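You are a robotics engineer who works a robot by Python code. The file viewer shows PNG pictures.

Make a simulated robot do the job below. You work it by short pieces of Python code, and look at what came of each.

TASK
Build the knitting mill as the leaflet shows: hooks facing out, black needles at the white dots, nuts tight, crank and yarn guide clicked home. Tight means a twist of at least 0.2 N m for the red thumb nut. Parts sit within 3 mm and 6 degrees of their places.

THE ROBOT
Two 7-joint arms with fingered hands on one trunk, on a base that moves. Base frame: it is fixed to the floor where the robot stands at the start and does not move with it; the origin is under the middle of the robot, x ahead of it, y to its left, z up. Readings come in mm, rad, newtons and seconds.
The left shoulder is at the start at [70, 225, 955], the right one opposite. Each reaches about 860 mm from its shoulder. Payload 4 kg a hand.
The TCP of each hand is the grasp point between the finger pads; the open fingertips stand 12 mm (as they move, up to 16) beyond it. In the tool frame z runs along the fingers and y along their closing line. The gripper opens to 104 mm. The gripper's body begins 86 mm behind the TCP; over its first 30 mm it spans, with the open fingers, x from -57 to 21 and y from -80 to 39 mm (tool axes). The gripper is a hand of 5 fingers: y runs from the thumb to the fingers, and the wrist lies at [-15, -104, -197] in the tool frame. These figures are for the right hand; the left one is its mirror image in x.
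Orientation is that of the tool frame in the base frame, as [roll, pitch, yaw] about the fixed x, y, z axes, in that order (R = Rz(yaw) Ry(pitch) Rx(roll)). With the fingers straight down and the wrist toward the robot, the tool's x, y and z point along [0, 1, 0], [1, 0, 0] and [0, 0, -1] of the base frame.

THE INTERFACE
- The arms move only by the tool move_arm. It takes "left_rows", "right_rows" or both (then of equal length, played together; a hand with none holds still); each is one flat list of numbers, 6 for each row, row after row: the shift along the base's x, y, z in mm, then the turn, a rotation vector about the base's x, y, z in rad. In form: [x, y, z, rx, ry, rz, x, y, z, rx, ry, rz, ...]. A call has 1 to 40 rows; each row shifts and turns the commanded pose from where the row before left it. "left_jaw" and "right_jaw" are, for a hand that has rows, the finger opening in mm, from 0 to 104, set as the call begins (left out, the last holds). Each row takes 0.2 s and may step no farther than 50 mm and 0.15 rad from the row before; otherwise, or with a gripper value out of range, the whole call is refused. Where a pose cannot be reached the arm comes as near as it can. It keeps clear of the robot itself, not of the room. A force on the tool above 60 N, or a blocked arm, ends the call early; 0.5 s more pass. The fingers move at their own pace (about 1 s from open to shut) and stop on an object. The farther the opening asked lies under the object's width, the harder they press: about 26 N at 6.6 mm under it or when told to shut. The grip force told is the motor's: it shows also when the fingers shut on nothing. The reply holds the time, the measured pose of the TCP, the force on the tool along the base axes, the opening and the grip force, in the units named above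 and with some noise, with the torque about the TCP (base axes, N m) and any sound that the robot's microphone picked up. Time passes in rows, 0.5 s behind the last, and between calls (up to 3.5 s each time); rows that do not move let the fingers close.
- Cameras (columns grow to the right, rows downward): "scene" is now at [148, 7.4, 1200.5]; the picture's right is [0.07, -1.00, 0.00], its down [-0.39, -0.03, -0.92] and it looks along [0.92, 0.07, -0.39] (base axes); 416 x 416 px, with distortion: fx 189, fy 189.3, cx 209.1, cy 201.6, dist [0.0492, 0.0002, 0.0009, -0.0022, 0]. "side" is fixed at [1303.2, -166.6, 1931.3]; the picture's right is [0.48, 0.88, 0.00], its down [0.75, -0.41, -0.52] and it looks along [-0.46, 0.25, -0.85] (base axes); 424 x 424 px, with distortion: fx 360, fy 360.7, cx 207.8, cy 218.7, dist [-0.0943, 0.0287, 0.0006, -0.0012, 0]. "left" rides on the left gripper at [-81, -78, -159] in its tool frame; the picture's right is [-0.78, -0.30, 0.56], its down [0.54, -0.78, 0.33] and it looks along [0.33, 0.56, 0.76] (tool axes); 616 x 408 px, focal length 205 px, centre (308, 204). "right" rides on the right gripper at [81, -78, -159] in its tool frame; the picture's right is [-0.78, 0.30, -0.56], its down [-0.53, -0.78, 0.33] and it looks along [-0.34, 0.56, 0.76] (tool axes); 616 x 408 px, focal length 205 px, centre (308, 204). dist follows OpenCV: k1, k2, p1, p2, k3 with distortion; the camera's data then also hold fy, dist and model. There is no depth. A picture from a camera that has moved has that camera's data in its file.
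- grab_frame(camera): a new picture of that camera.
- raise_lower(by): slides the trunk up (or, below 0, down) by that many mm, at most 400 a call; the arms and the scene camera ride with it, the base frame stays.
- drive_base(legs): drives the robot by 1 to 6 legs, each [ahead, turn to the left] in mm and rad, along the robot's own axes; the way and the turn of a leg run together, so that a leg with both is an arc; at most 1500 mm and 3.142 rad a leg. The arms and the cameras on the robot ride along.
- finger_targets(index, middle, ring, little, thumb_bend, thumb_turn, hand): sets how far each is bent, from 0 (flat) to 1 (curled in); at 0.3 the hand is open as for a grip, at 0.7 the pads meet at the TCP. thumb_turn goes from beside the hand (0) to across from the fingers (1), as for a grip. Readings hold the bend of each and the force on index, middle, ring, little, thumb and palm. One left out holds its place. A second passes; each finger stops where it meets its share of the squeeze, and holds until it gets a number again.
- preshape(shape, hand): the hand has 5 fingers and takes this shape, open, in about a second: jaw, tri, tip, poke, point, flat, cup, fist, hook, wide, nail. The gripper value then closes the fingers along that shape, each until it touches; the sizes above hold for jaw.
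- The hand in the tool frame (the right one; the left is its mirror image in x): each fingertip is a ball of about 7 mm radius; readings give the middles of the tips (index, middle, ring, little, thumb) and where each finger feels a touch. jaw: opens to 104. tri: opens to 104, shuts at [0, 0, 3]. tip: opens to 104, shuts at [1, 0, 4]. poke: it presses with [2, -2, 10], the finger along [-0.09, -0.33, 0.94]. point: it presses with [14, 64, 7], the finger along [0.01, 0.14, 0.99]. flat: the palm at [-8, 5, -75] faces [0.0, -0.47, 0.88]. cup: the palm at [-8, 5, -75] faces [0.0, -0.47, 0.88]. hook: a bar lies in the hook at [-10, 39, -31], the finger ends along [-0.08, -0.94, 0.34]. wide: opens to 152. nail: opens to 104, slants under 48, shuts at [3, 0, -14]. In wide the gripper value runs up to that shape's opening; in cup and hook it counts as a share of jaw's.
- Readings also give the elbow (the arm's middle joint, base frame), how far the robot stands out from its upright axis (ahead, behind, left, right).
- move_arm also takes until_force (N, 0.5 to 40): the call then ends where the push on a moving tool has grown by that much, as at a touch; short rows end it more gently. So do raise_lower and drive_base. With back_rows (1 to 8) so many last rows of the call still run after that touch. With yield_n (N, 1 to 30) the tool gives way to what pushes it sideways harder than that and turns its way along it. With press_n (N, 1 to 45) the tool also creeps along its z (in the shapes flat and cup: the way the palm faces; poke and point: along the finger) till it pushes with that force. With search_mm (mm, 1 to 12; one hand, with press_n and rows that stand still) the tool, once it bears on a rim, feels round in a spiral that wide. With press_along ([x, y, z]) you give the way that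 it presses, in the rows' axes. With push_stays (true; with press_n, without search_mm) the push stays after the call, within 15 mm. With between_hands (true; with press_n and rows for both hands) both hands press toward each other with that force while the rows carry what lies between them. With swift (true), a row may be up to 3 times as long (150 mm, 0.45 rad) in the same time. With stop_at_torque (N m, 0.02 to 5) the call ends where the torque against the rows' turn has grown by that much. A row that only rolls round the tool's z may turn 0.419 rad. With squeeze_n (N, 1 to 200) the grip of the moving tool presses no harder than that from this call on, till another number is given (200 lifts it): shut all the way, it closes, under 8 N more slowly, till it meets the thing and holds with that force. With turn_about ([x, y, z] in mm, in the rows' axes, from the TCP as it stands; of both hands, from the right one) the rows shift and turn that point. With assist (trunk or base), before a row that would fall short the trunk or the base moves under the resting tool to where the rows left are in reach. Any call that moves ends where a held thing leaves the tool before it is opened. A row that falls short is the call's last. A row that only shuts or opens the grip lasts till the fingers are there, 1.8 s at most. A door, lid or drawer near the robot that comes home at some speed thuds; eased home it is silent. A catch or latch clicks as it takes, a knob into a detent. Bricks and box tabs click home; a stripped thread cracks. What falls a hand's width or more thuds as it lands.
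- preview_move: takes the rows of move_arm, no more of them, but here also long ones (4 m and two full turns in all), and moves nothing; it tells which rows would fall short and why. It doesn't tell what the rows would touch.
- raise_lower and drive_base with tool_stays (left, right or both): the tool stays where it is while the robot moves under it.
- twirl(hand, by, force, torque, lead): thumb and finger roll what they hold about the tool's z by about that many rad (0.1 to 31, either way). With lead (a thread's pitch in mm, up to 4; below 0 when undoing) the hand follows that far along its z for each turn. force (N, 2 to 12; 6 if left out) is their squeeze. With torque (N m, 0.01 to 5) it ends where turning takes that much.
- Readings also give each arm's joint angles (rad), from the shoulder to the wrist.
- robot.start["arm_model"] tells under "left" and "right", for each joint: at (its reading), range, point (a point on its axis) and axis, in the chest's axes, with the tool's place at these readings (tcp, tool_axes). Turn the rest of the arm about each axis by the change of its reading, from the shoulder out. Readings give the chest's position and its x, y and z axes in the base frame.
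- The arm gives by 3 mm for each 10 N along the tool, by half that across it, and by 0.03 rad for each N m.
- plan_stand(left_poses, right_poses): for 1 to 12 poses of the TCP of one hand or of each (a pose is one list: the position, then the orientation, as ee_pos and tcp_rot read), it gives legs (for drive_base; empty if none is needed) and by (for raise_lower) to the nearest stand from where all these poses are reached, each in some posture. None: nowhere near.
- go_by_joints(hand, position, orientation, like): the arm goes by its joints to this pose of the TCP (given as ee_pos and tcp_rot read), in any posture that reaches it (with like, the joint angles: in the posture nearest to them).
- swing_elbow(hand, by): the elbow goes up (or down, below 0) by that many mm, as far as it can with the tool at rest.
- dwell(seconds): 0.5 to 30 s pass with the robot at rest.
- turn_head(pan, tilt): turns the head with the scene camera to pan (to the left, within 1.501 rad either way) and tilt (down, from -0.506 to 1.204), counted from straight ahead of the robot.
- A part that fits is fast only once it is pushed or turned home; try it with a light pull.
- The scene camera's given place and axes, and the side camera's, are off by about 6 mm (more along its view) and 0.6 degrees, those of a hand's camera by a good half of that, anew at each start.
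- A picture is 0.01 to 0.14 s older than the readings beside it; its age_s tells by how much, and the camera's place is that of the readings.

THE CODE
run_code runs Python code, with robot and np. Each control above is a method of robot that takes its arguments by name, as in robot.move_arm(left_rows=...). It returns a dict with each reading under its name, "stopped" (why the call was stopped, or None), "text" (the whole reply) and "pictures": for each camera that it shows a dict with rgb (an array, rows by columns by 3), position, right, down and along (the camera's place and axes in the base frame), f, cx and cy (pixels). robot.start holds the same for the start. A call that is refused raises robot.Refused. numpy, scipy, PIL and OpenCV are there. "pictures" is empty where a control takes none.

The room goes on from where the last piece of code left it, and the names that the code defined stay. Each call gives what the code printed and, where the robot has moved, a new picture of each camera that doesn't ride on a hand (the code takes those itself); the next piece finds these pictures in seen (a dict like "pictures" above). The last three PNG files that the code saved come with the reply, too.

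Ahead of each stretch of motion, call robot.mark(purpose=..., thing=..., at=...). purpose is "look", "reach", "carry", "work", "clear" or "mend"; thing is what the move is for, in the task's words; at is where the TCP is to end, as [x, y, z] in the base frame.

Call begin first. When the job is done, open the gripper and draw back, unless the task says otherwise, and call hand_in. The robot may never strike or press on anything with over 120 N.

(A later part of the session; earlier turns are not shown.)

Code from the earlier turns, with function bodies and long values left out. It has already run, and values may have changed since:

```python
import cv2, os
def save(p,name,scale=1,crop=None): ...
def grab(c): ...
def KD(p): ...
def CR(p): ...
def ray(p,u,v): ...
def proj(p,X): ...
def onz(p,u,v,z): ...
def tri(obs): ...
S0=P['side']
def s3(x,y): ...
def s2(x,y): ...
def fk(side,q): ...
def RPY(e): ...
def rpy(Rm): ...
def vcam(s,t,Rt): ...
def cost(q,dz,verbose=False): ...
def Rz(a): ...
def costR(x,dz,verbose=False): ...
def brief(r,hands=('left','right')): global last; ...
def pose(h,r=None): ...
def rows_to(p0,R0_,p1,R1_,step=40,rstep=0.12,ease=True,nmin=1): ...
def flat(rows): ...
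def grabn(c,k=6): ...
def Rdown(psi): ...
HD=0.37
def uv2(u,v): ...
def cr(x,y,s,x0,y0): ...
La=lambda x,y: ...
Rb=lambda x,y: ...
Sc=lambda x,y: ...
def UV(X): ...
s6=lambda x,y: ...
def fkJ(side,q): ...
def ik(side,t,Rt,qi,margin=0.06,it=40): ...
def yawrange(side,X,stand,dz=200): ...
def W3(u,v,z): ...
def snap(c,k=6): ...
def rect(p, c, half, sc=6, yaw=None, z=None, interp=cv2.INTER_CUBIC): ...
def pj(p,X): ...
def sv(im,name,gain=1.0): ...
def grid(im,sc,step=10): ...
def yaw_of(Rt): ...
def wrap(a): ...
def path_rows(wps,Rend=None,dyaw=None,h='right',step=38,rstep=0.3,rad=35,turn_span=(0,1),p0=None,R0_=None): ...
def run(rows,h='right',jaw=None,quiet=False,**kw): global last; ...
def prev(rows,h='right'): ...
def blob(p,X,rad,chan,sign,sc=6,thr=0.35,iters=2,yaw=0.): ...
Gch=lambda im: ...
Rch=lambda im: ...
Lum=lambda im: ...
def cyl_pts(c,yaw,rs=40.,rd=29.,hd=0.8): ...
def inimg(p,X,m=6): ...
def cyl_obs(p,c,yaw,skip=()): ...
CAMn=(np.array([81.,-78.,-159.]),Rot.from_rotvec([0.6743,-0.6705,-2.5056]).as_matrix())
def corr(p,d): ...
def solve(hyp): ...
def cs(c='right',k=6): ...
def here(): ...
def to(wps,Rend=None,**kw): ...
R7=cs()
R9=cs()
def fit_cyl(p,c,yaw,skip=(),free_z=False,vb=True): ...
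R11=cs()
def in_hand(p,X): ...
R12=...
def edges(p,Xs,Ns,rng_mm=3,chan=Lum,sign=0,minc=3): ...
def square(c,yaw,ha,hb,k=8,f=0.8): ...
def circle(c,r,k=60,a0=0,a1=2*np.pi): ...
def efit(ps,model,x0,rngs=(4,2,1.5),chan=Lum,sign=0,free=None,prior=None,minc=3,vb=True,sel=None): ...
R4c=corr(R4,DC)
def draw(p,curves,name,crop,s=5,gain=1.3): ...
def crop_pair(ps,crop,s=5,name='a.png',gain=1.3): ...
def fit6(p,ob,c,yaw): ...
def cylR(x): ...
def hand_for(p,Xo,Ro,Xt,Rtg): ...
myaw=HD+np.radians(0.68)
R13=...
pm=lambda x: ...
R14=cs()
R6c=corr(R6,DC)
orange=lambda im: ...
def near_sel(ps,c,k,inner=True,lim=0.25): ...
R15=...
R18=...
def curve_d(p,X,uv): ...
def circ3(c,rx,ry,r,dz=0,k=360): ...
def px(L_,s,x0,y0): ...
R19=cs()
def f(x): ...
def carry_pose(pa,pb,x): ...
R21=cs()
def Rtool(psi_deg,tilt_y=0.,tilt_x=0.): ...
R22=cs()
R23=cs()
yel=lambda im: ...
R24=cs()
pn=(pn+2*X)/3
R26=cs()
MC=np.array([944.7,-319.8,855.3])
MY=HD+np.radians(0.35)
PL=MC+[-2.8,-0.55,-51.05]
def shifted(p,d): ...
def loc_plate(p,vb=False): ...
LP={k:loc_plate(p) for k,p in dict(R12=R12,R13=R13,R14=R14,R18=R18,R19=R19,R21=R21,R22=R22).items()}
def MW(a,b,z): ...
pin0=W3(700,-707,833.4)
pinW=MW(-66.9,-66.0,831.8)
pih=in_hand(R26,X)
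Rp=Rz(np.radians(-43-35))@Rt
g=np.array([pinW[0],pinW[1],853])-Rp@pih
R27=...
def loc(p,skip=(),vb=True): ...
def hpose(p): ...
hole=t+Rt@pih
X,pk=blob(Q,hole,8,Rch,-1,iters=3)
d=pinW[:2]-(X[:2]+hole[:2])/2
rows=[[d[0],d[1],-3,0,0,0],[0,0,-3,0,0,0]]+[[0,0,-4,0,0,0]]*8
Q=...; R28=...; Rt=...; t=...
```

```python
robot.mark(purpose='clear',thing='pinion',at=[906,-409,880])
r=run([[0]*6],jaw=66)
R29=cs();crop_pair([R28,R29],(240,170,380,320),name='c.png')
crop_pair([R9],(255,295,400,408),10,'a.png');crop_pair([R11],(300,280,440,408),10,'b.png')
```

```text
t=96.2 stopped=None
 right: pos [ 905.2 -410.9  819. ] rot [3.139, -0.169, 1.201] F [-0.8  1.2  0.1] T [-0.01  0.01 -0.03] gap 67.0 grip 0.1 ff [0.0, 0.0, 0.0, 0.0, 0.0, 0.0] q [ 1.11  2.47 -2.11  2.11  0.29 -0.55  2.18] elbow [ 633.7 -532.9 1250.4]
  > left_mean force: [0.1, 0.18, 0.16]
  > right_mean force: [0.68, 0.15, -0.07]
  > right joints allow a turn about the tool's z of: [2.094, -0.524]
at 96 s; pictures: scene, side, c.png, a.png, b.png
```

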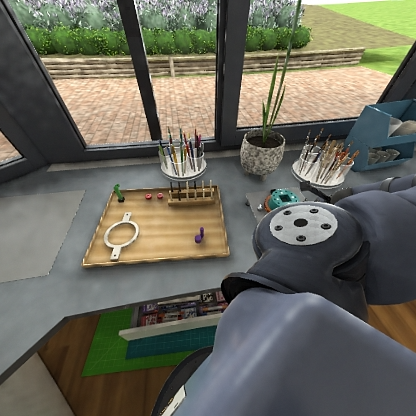

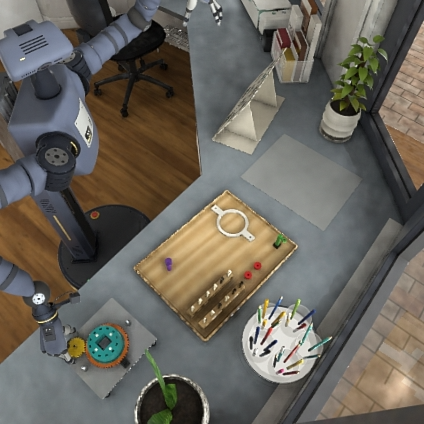

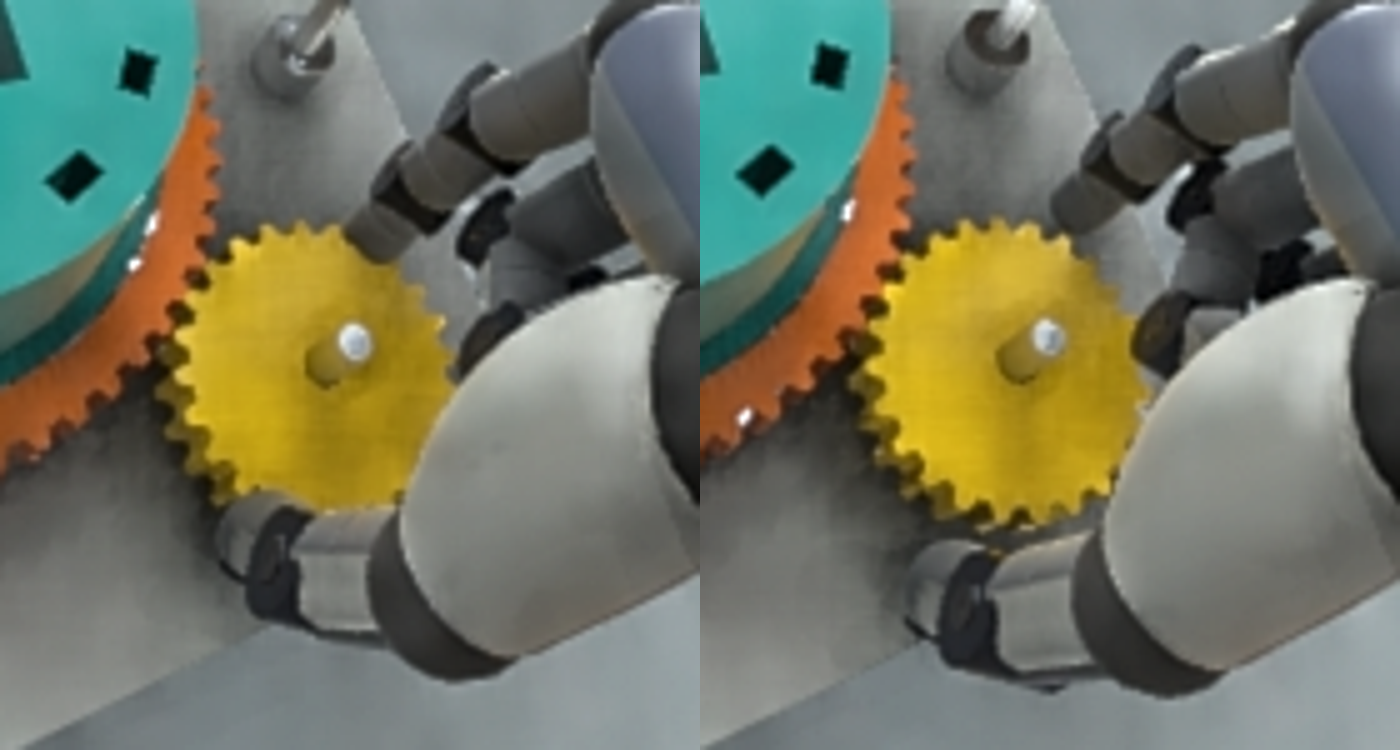

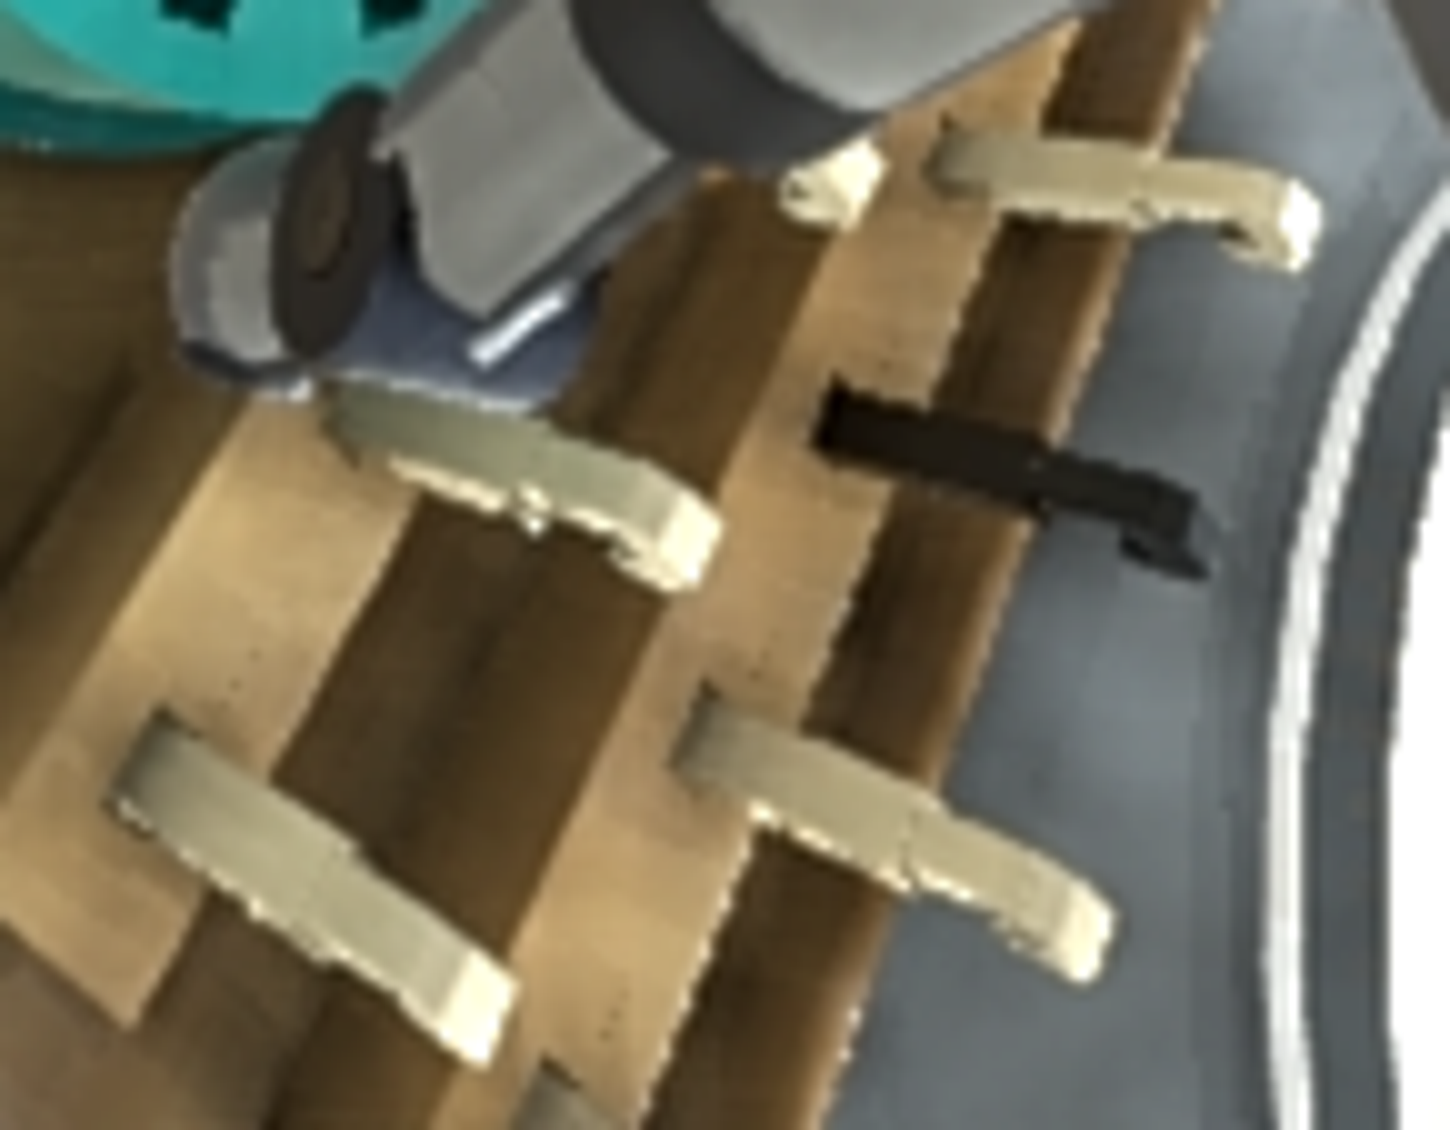

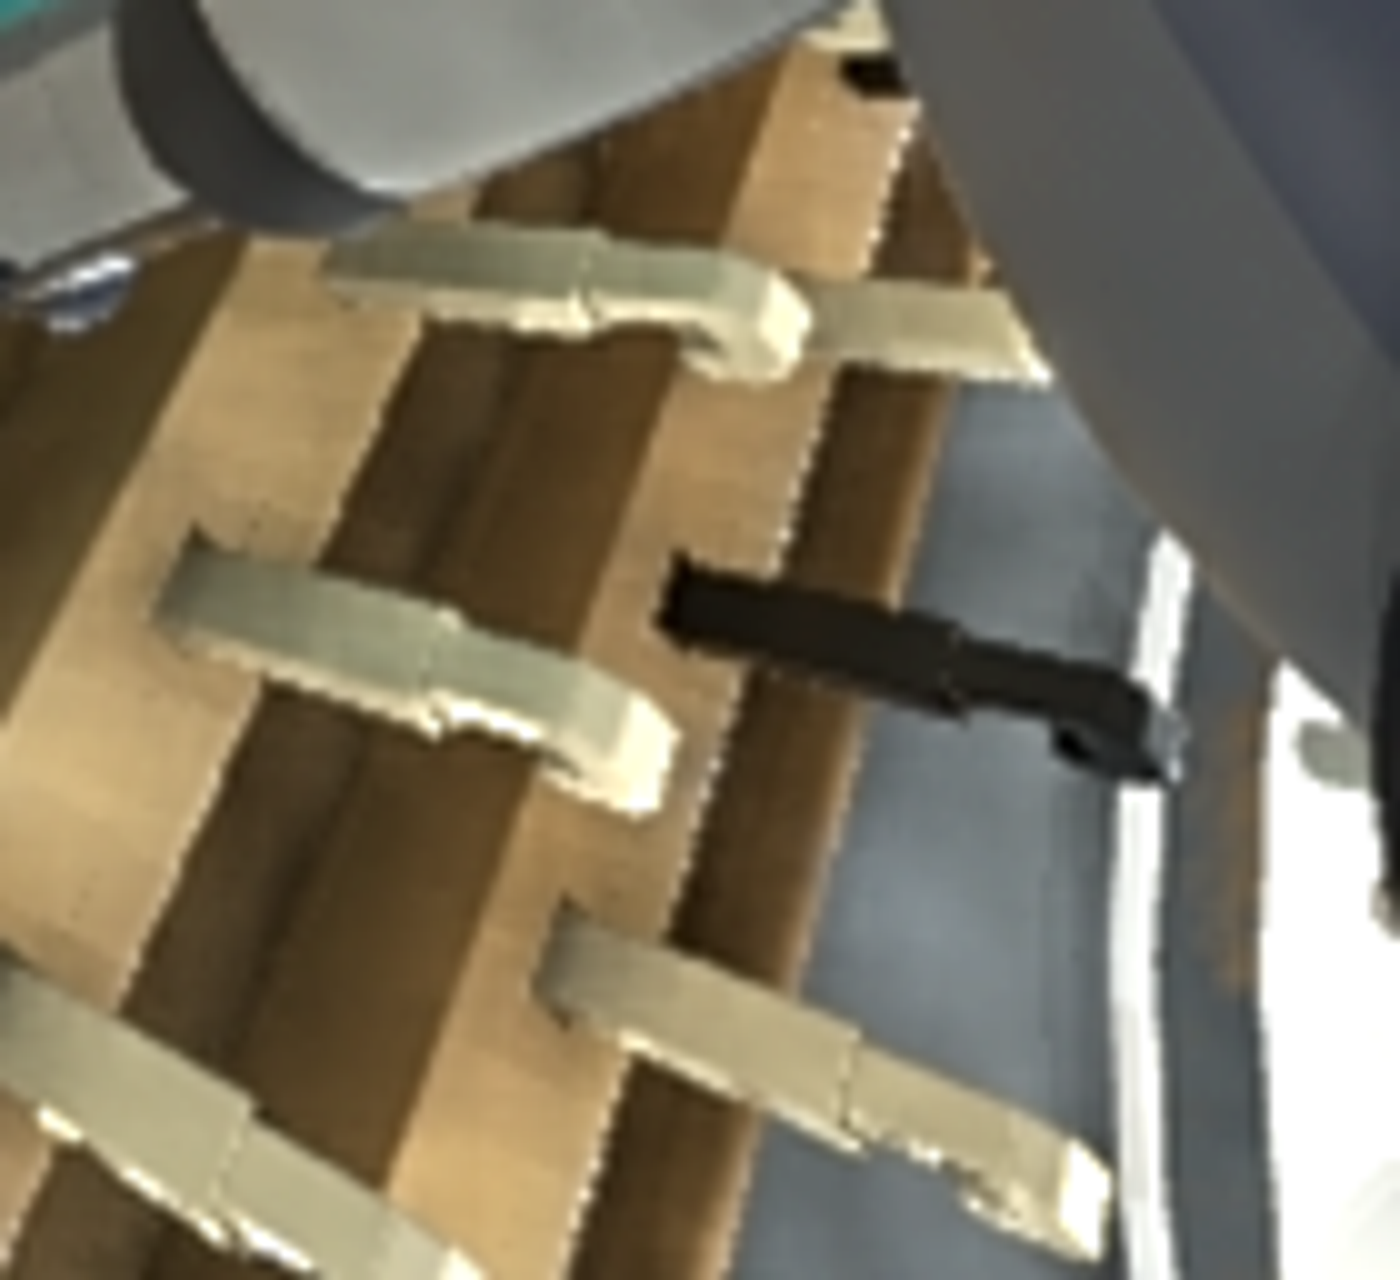

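```python
def rectV(p,c,az,hw,hh,sc=8):
    # vertical plane through c; image right = azimuth az
    nx,ny=int(2*hw*sc),int(2*hh*sc);j,i=np.meshgrid(np.arange(nx),np.arange(ny))
    a=(j-nx/2+.5)/sc;z=(ny/2-.5-i)/sc
    X=np.stack([c[0]+a*np.cos(az),c[1]+a*np.sin(az),c[2]+z],-1).reshape(-1,3)
    uv=pj(p,X).reshape(ny,nx,2).astype(np.float32)
    return cv2.remap(p['f32'] if 'f32' in p else p['rgb'].astype(np.float32),uv[...,0],uv[...,1],cv2.INTER_CUBIC)
TY=HD+np.radians(-4.4)
cR=W3(918,-300,777)
sv(np.vstack([grid(rect(p,cR,(125,45),5,yaw=TY)*1.4,5) for p in (R4c,R9,R6c)]),'a.png')
F5=W3(884,-352,800)
sv(np.hstack([grid(rectV(p,F5,TY-np.pi/2,50,42,7)*1.4,7,5) for p in (R9,R11)]),'b.png')
for nm,p in dict(R4=R4c,R7=R7,R9=R9,R11=R11,R12=R12,R15=R15,R23=R23,R24=R24,R26=R26).items(): print(nm,UV(p['position']))
```

```text
R4 [ 629.24 -505.02 1262.27]
R7 [ 700.36 -393.28  960.96]
R9 [ 759.7  -384.67  994.58]
R11 [ 754.62 -390.86  957.27]
R12 [ 731.69 -642.56 1072.27]
R15 [ 705.74 -303.91  953.58]
R23 [ 853.81  -65.82 1022.09]
R24 [868.6  -57.83 968.79]
R26 [867.16 -56.   938.79]
at 96 s; pictures: a.png, b.png
```

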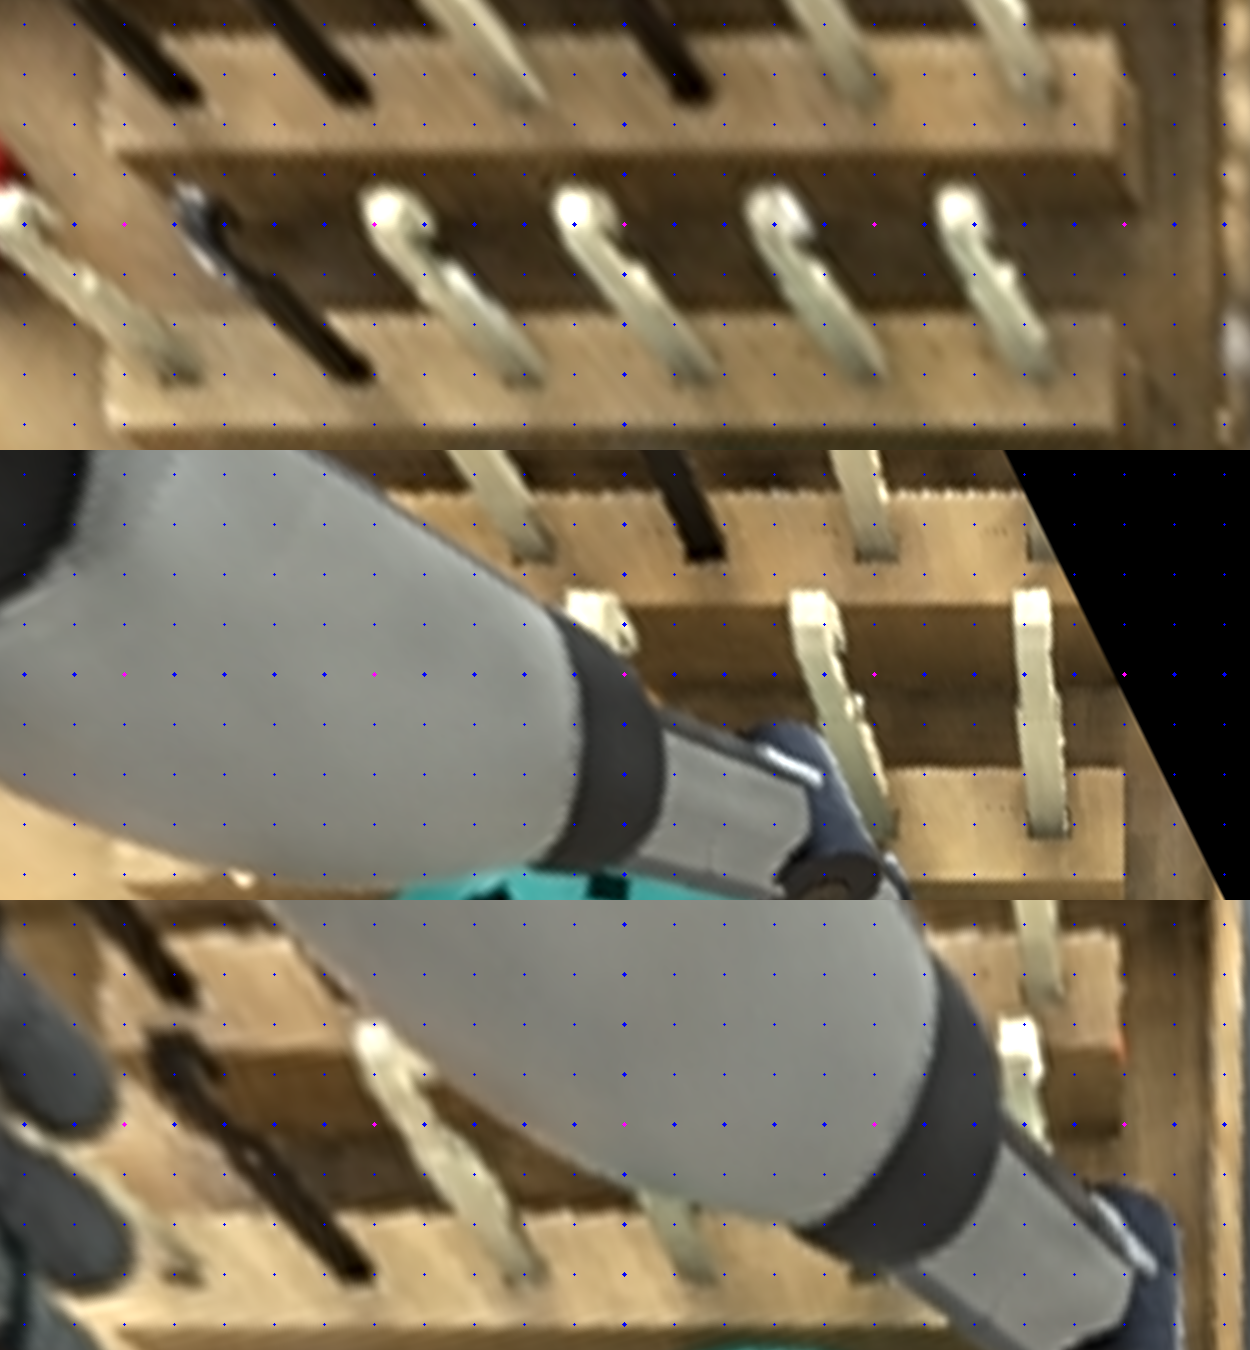

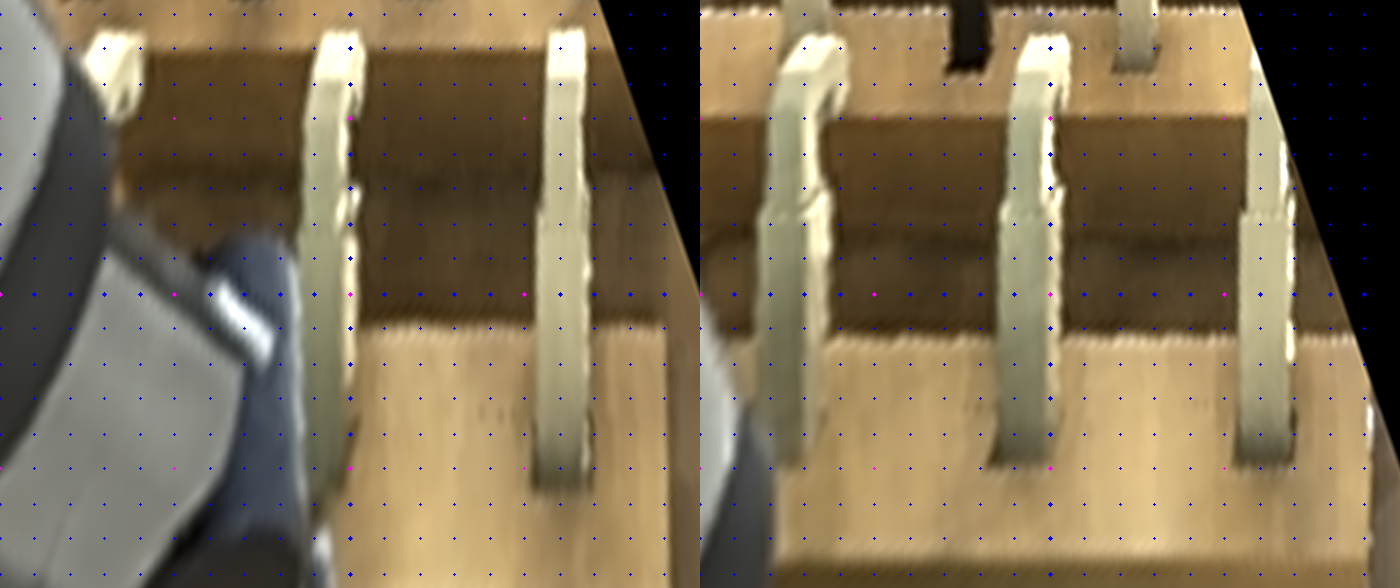

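```python
def TW(a,b,z): return np.array([cR[0]+a*np.cos(TY)-b*np.sin(TY),cR[1]+a*np.sin(TY)+b*np.cos(TY),z])
RK={f'{nm}{i+1}':TW(a,87.5-34*i,777) for nm,a in (('F',-29.5),('B',26)) for i in range(6)}
ims=[]
for p,k in ((R23,'B1'),(R24,'B1'),(R26,'B1'),(R15,'F1'),(R11,'F4'),(R11,'B4'),(R9,'B3')):
    X=RK[k].copy();X[2]=805
    ims.append(grid(rectV(p,X,TY,14,35,10)*1.6,10,5))
sv(np.hstack(ims),'a.png')
save(R24,'r.png',2);save(R26,'b.png',2)
```

```text
at 96 s; pictures: a.png, r.png, b.png
```

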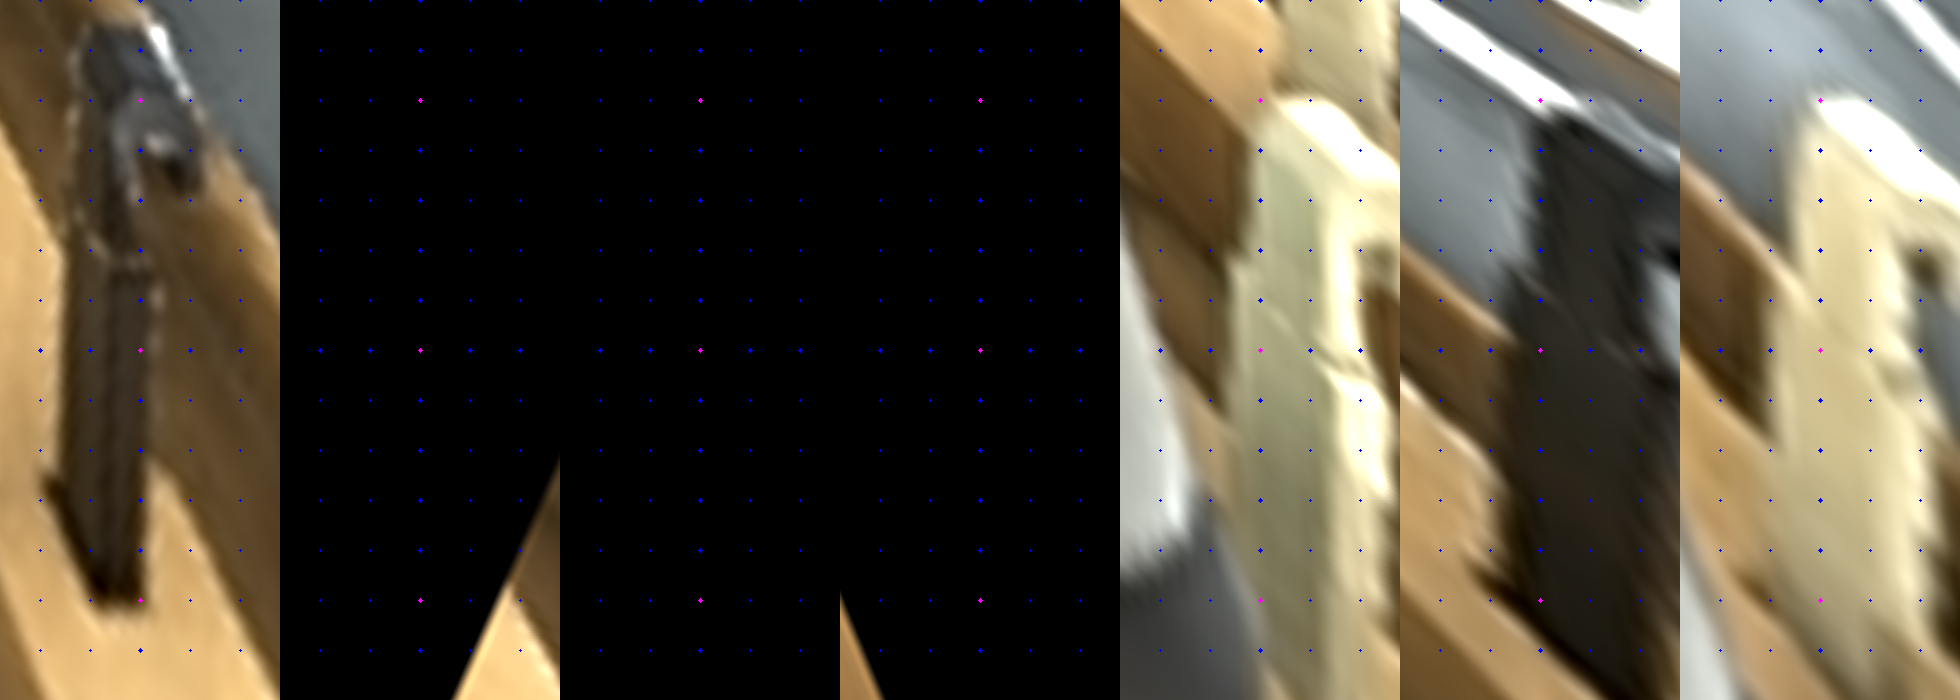

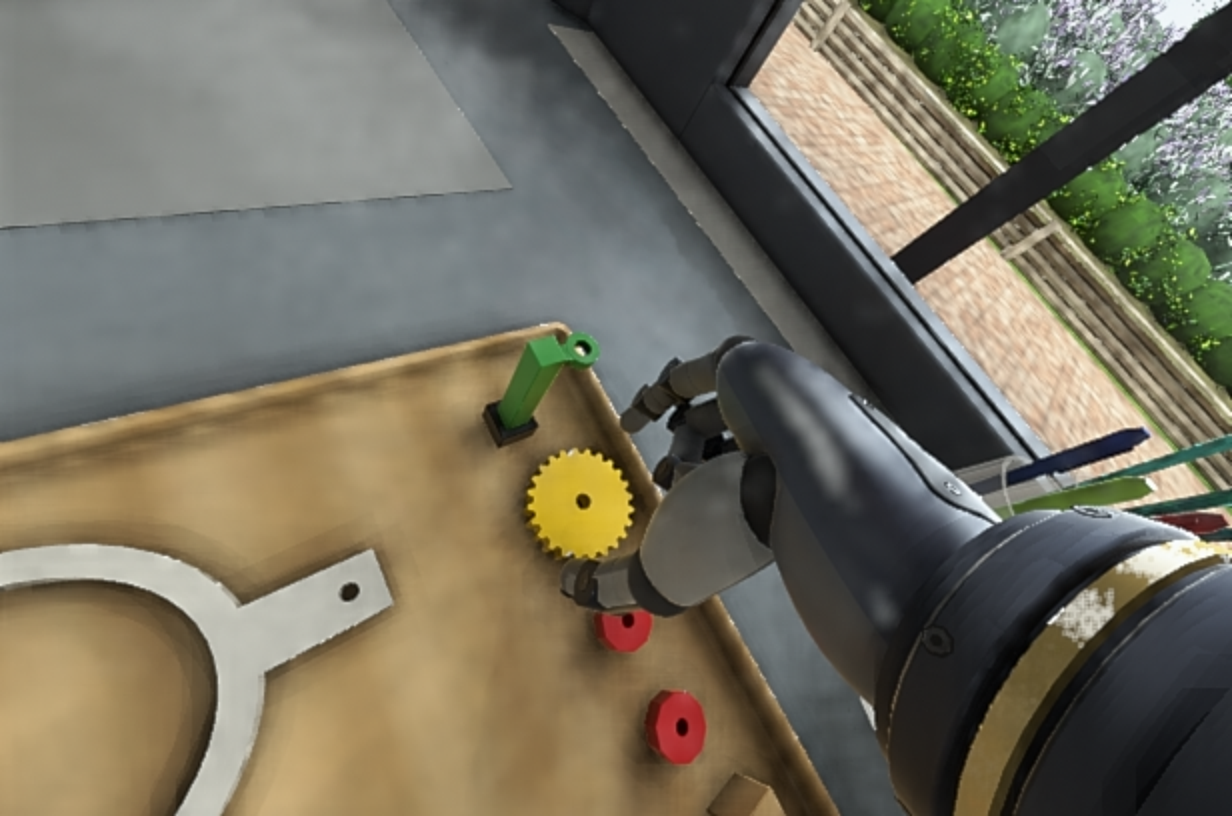

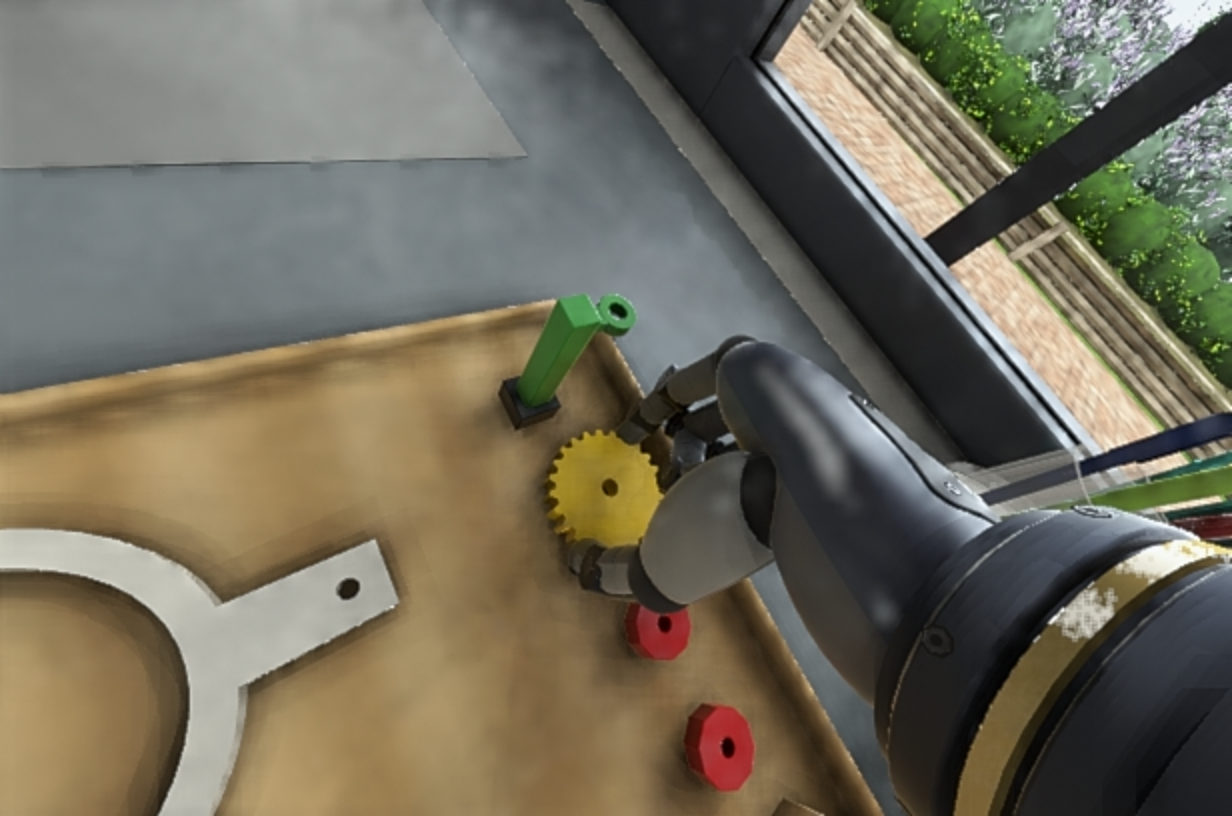

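```python
for a,b in (((802,900),(330,62)),((780,920),(365,80)),((795,962),(396,92)),((845,890),(345,0))):
    X,e=tri([(S0,*s3(*a)),(R4c,*s2(*b))]);print(UV(X),e)
sv(grid(rect(S0,W3(1060,-240,920),130,3),3),'a.png')
TYd=np.degrees(TY-HD)
p0=RK['B4']+[0,0,90]
t,Rt=here()
rows0=to([[t[0],t[1],885],W3(760,-560,905),W3(900,-350,880),RK['B4']+[0,0,73]],Rtool(TYd),turn_span=(0.1,0.9),rad=40)
prev(rows0)
def slotW(k): return MW(40.05*np.cos(k*np.pi/6),40.05*np.sin(k*np.pi/6),MC[2])
for k in (0,3,6,-3,-5,-6):
    rr=path_rows([RK['B4']+[0,0,150],slotW(k)+[0,0,90],slotW(k)+[0,0,30]],Rdown(myaw+k*np.pi/6),dyaw=k*np.pi/6,p0=RK['B4']+[0,0,73],R0_=Rtool(TYd),turn_span=(0.15,0.85),step=120)
    big=[list(np.sum(rows0[i:i+3],0)) for i in range(0,len(rows0),3)]
    print(k,end=' ');prev(big+rr)
```

```text
[1061.34 -242.18  903.15] [2.7, 2.7]
[1058.14 -277.87  916.05] [1.9, 1.9]
[1092.21 -295.1   902.26] [4.2, 4.2]
[1092.6  -229.56  949.26] [1.7, 1.7]
16 rows: every row is in reach
0 11 rows: every row is in reach
3 20 rows: every row is in reach
6 32 rows: every row is in reach
-3 19 rows: every row is in reach
-5 27 rows: every row is in reach
-6 31 rows: every row is in reach
at 96 s; pictures: scene, side, a.png
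```

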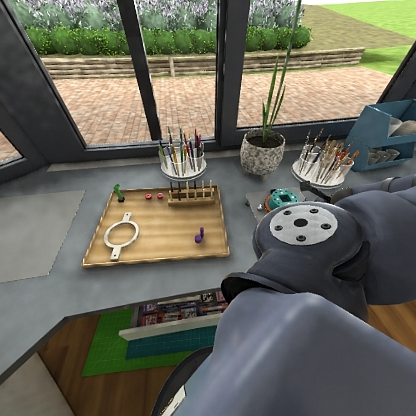

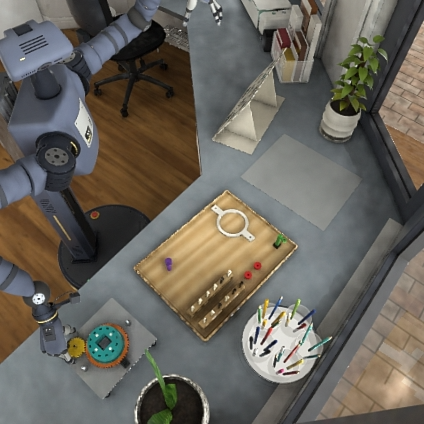

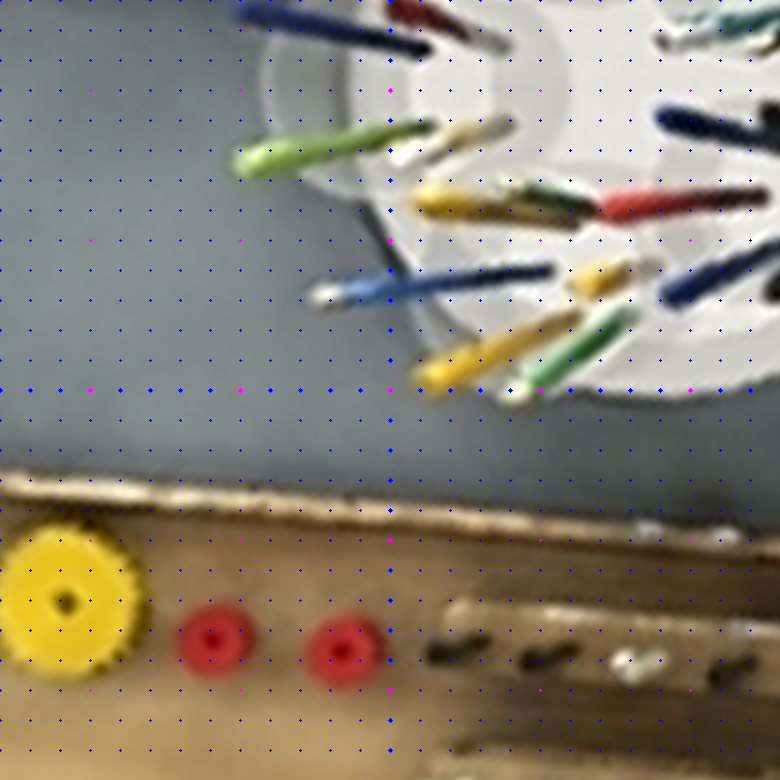

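```python
robot.mark(purpose='reach',thing='black needle',at=(RK['B4']+[0,0,51]).tolist())
r=run(rows0)
N1=cs();save(N1,'r.png',2);crop_pair([N1],(220,170,380,330),8,'b.png')
sv(grid(rect(N1,cR,(125,45),5,yaw=TY)*1.4,5),'a.png')
```

```text
t=99.9 stopped=None
 right: pos [995.1  46.3 848.6] rot [-3.141, 0.004, 1.863] F [-1.   0.3 -0.1] T [-0.01 -0.02 -0.02] gap 67.0 grip 0.1 ff [0.1, 0.0, 0.0, 0.1, 0.0, 0.1] q [ 0.5   1.27 -0.58  1.68  0.7  -1.28  1.24] elbow [ 836.5 -302.5 1062.7]
  > right joints allow a turn about the tool's z of: [2.269, -2.443]
at 100 s; pictures: scene, side, r.png, b.png, a.png
```

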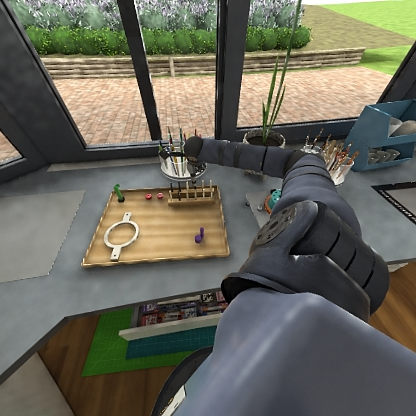

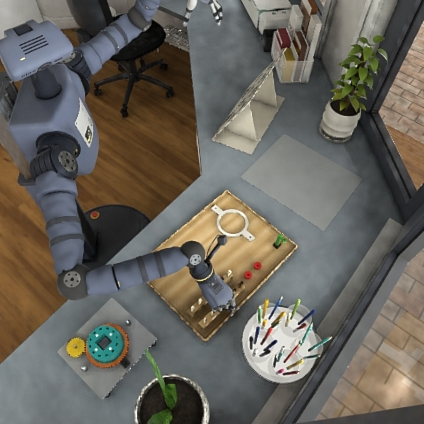

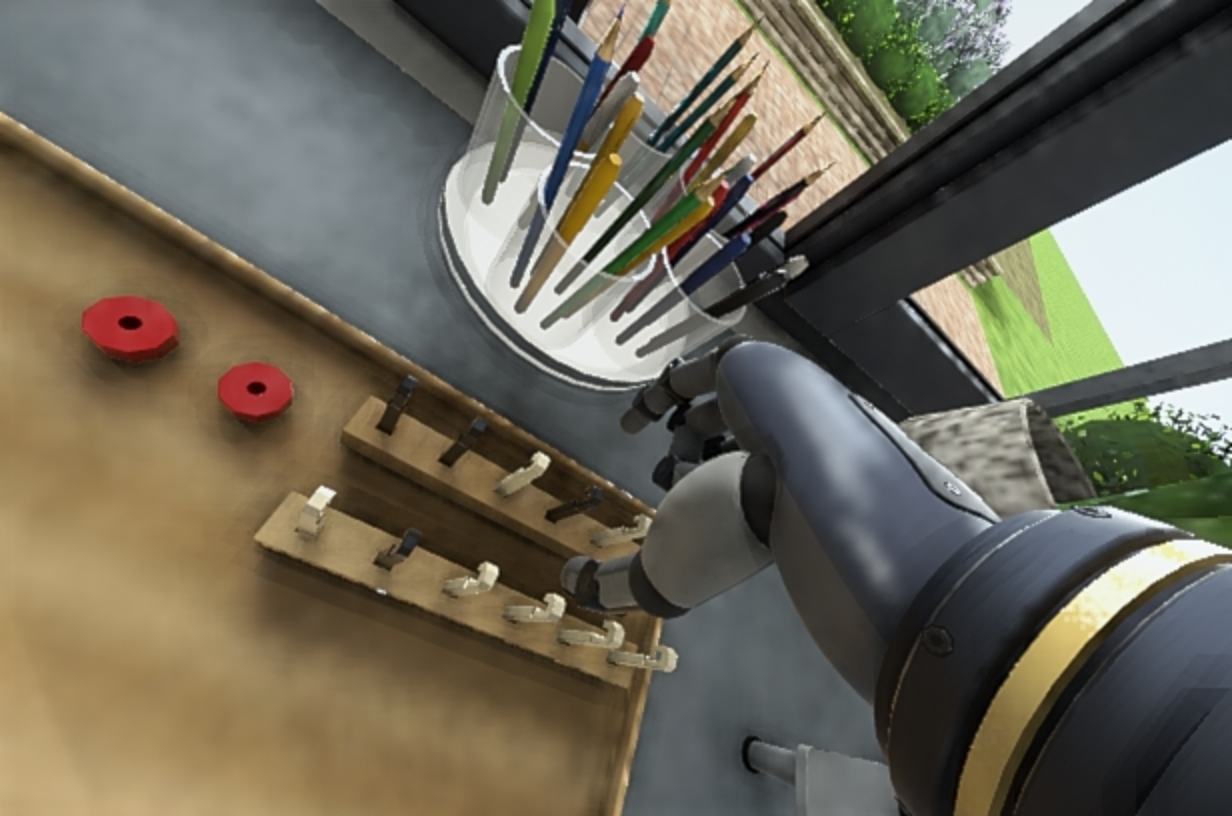

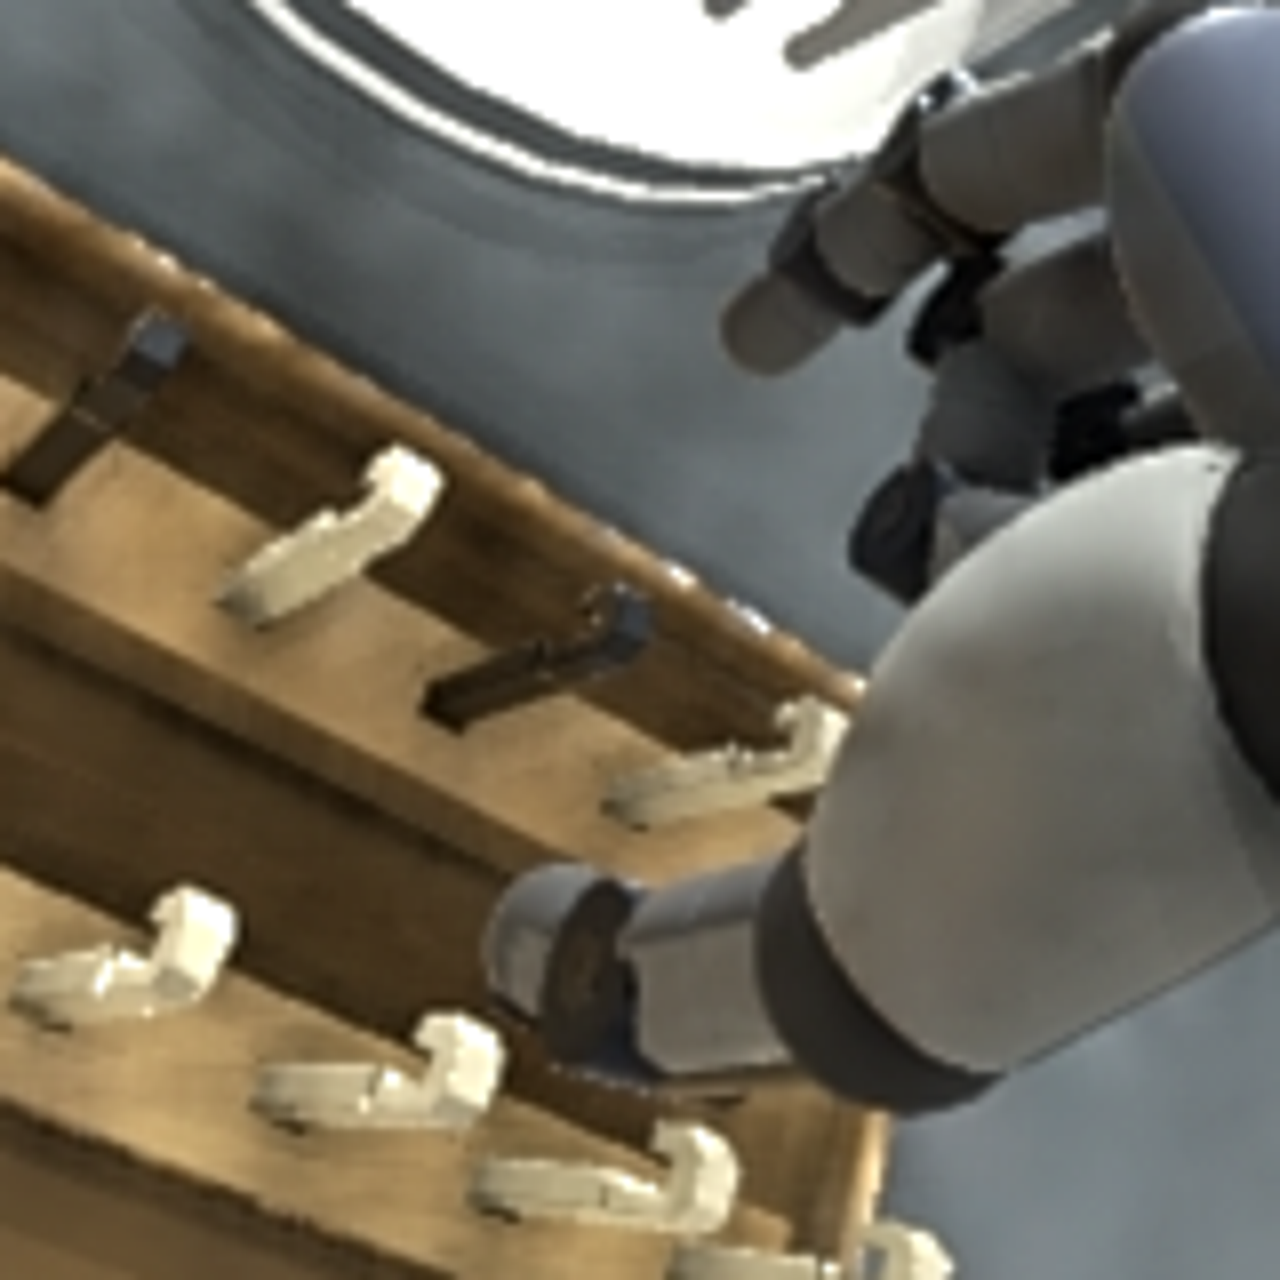

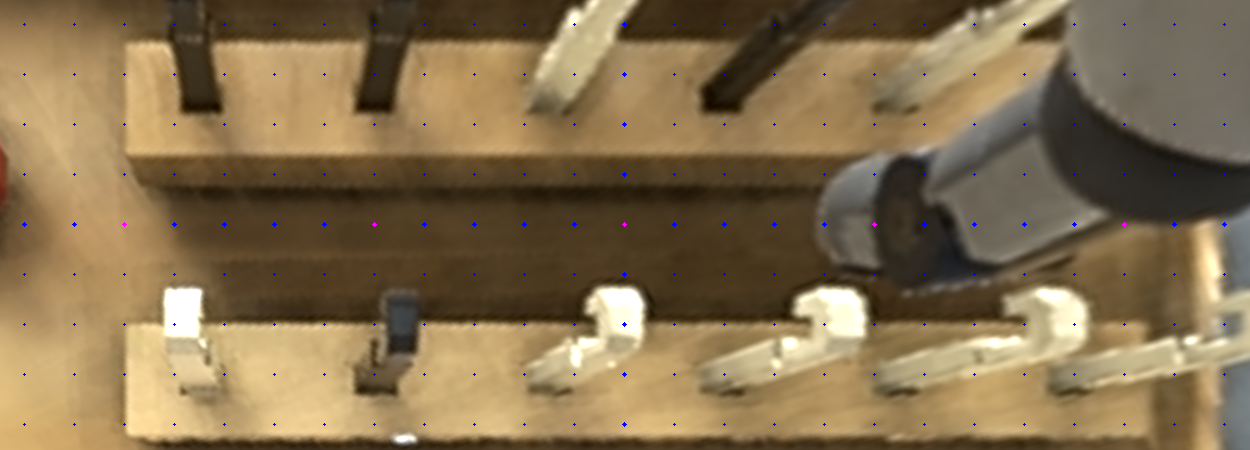

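```python
def rackm(x):
    c=x[:3];yw=x[3];ea=np.array([np.cos(yw),np.sin(yw),0])
    A=square(c+ea*x[4],yw,x[5],x[6],4,0.7);out=[]
    X=[];N=[];eb=np.array([-np.sin(yw),np.cos(yw),0])
    for s in (-1,1):
        for e in (-1,1):
            for b in np.linspace(-97,97,40): X.append(c+ea*(s*x[4]+e*x[5])+eb*b);N.append(ea*e)
            for a in np.linspace(-9,9,8): X.append(c+ea*(s*x[4]+a)+eb*e*x[6]);N.append(eb*e)
    return np.array(X),np.array(N)
for z in (779,781.4,784):
    out=[efit([p],rackm,[*TW(-3,-1.5,z),TY,27.7,11.2,100],sign=-1,chan=Rch,minc=3,free=fr,rngs=(3,2,1.5),vb=False) for p,fr in ((N1,[0,1,3,4,5,6]),(R4c,[0,1,3,4,5,6]),(R6c,[0,1,3,4,5,6]))]
    print(z,[(UV(a[:3])[:2],np.degrees(a[3]-HD).round(2),a[4:]) for a in out])
```

```text
Traceback (most recent call last):
  File "code65", line 12, in <module>
    out=[efit([p],rackm,[*TW(-3,-1.5,z),TY,27.7,11.2,100],sign=-1,chan=Rch,minc=3,free=fr,rngs=(3,2,1.5),vb=False) for p,fr in ((N1,[0,1,3,4,5,6]),(R4c,[0,1,3,4,5,6]),(R6c,[0,1,3,4,5,6]))]
         ~~~~^^^^^^^^^^^^^^^^^^^^^^^^^^^^^^^^^^^^^^^^^^^^^^^^^^^^^^^^^^^^^^^^^^^^^^^^^^^^^^^^^^^^^^^^^^^^^^^^^^^^^
  File "code36", line 40, in efit
    o=least_squares(f,x[free],loss='cauchy',f_scale=max(0.2,rg*0.12),x_scale='jac');x[free]=o.x
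  File "code36", line 39, in f
    return np.concatenate(res)
           ~~~~~~~~~~~~~~^^^^^
ValueError: need at least one array to concatenate
at 100 s; pictures: none, as the robot has not moved
```

```python
for z in (779,781.4,784):
    x0=np.array([*TW(-3,-1.5,z),TY,27.7,11.2,100])
    pr=lambda y:(y-x0)*np.array([.03,.03,.03,3,.05,.05,.05])
    out=[efit([p],rackm,x0,sign=-1,chan=Rch,minc=3,free=[0,1,3,4,5,6],prior=pr,rngs=(4,2,1.5),vb=False) for p in (N1,R4c,R6c)]
    print(z,[(UV(a[:3])[:2],float(np.degrees(a[3]-HD).round(2)),a[4:]) for a in out])
```

```text
779 [(array([ 914.57, -301.82]), -4.33, array([ 27.98,  11.34, 101.6 ])), (array([ 915.6 , -297.54]), -4.4, array([ 27.67,  11.44, 100.56])), (array([ 915.26, -300.94]), -4.26, array([27.6 , 11.34, 97.97]))]
781.4 [(array([ 914.13, -301.05]), -4.34, array([ 27.68,  11.21, 100.54])), (array([ 914.18, -298.59]), -4.4, array([ 27.54,  11.39, 100.04])), (array([ 913.6 , -298.72]), -4.27, array([ 27.4 ,  11.21, 100.11]))]
784 [(array([ 913.66, -300.19]), -4.32, array([27.37, 11.08, 99.38])), (array([ 912.64, -299.7 ]), -4.4, array([27.39, 11.33, 99.51])), (array([ 911.51, -299.65]), -4.28, array([27.1 , 11.1 , 99.09]))]
at 100 s; pictures: none, as the robot has not moved
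```

```python
cR=W3(913.5,-299.7,782.4);TY=HD+np.radians(-4.35);TYd=-4.35
RK={f'{nm}{i+1}':TW(a,85-34*i,782.4) for nm,a in (('F',-27.5),('B',27.5)) for i in range(6)}
def loc_rack(p,vb=True,zfree=True):
    x0=np.array([*cR,TY,27.5,11.1,100.]);pr=lambda y:(y-x0)[:4]*np.array([.05,.05,.1,30])
    a=efit([p],rackm,x0,sign=-1,chan=Rch,minc=3,free=[0,1,2,3],prior=pr,rngs=(4,2,1.5),vb=vb)
    if vb: print('  rack shift',cR-a[:3],'yaw',np.degrees(a[3]-TY).round(2))
    return shifted(p,cR-a[:3])
Q1=loc_rack(N1)
ims=[]
for k in ('F3','F4','F5','F6','B4','B5'):
    X=RK[k]+np.append(np.array([-np.sin(TY),np.cos(TY)])*2.65,0);X[2]=810
    ims.append(grid(rectV(Q1,X,TY,14,32,10)*(1.2 if k!='B4' else 3),10,5))
sv(np.hstack(ims),'a.png')
Q11=loc_rack(R11);ims=[]
for q,k in ((Q11,'F4'),(Q11,'F5'),(Q11,'F6'),(Q11,'B4'),(Q11,'B5'),(Q1,'B3'),(Q1,'B4')):
    X=RK[k]-np.append(np.array([np.cos(TY),np.sin(TY)])*2,0);X[2]=810
    ims.append(grid(rectV(q,X,TY-np.pi/2,12,32,10)*(1.2 if k!='B4' else 3),10,5))
sv(np.hstack(ims),'b.png')
sv(grid(rect(Q1,cR,(110,45),7,yaw=TY)*1.4,7,5),'c.png')
```

```text
n [159] med 0.08 inl 144
  rack shift [-0.7   0.75 -0.34] yaw 0.01
  n [92] med 0.14 inl 82
  rack shift [-0.91 -0.    1.52] yaw 0.11
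at 100 s; pictures: a.png, b.png, c.png
```

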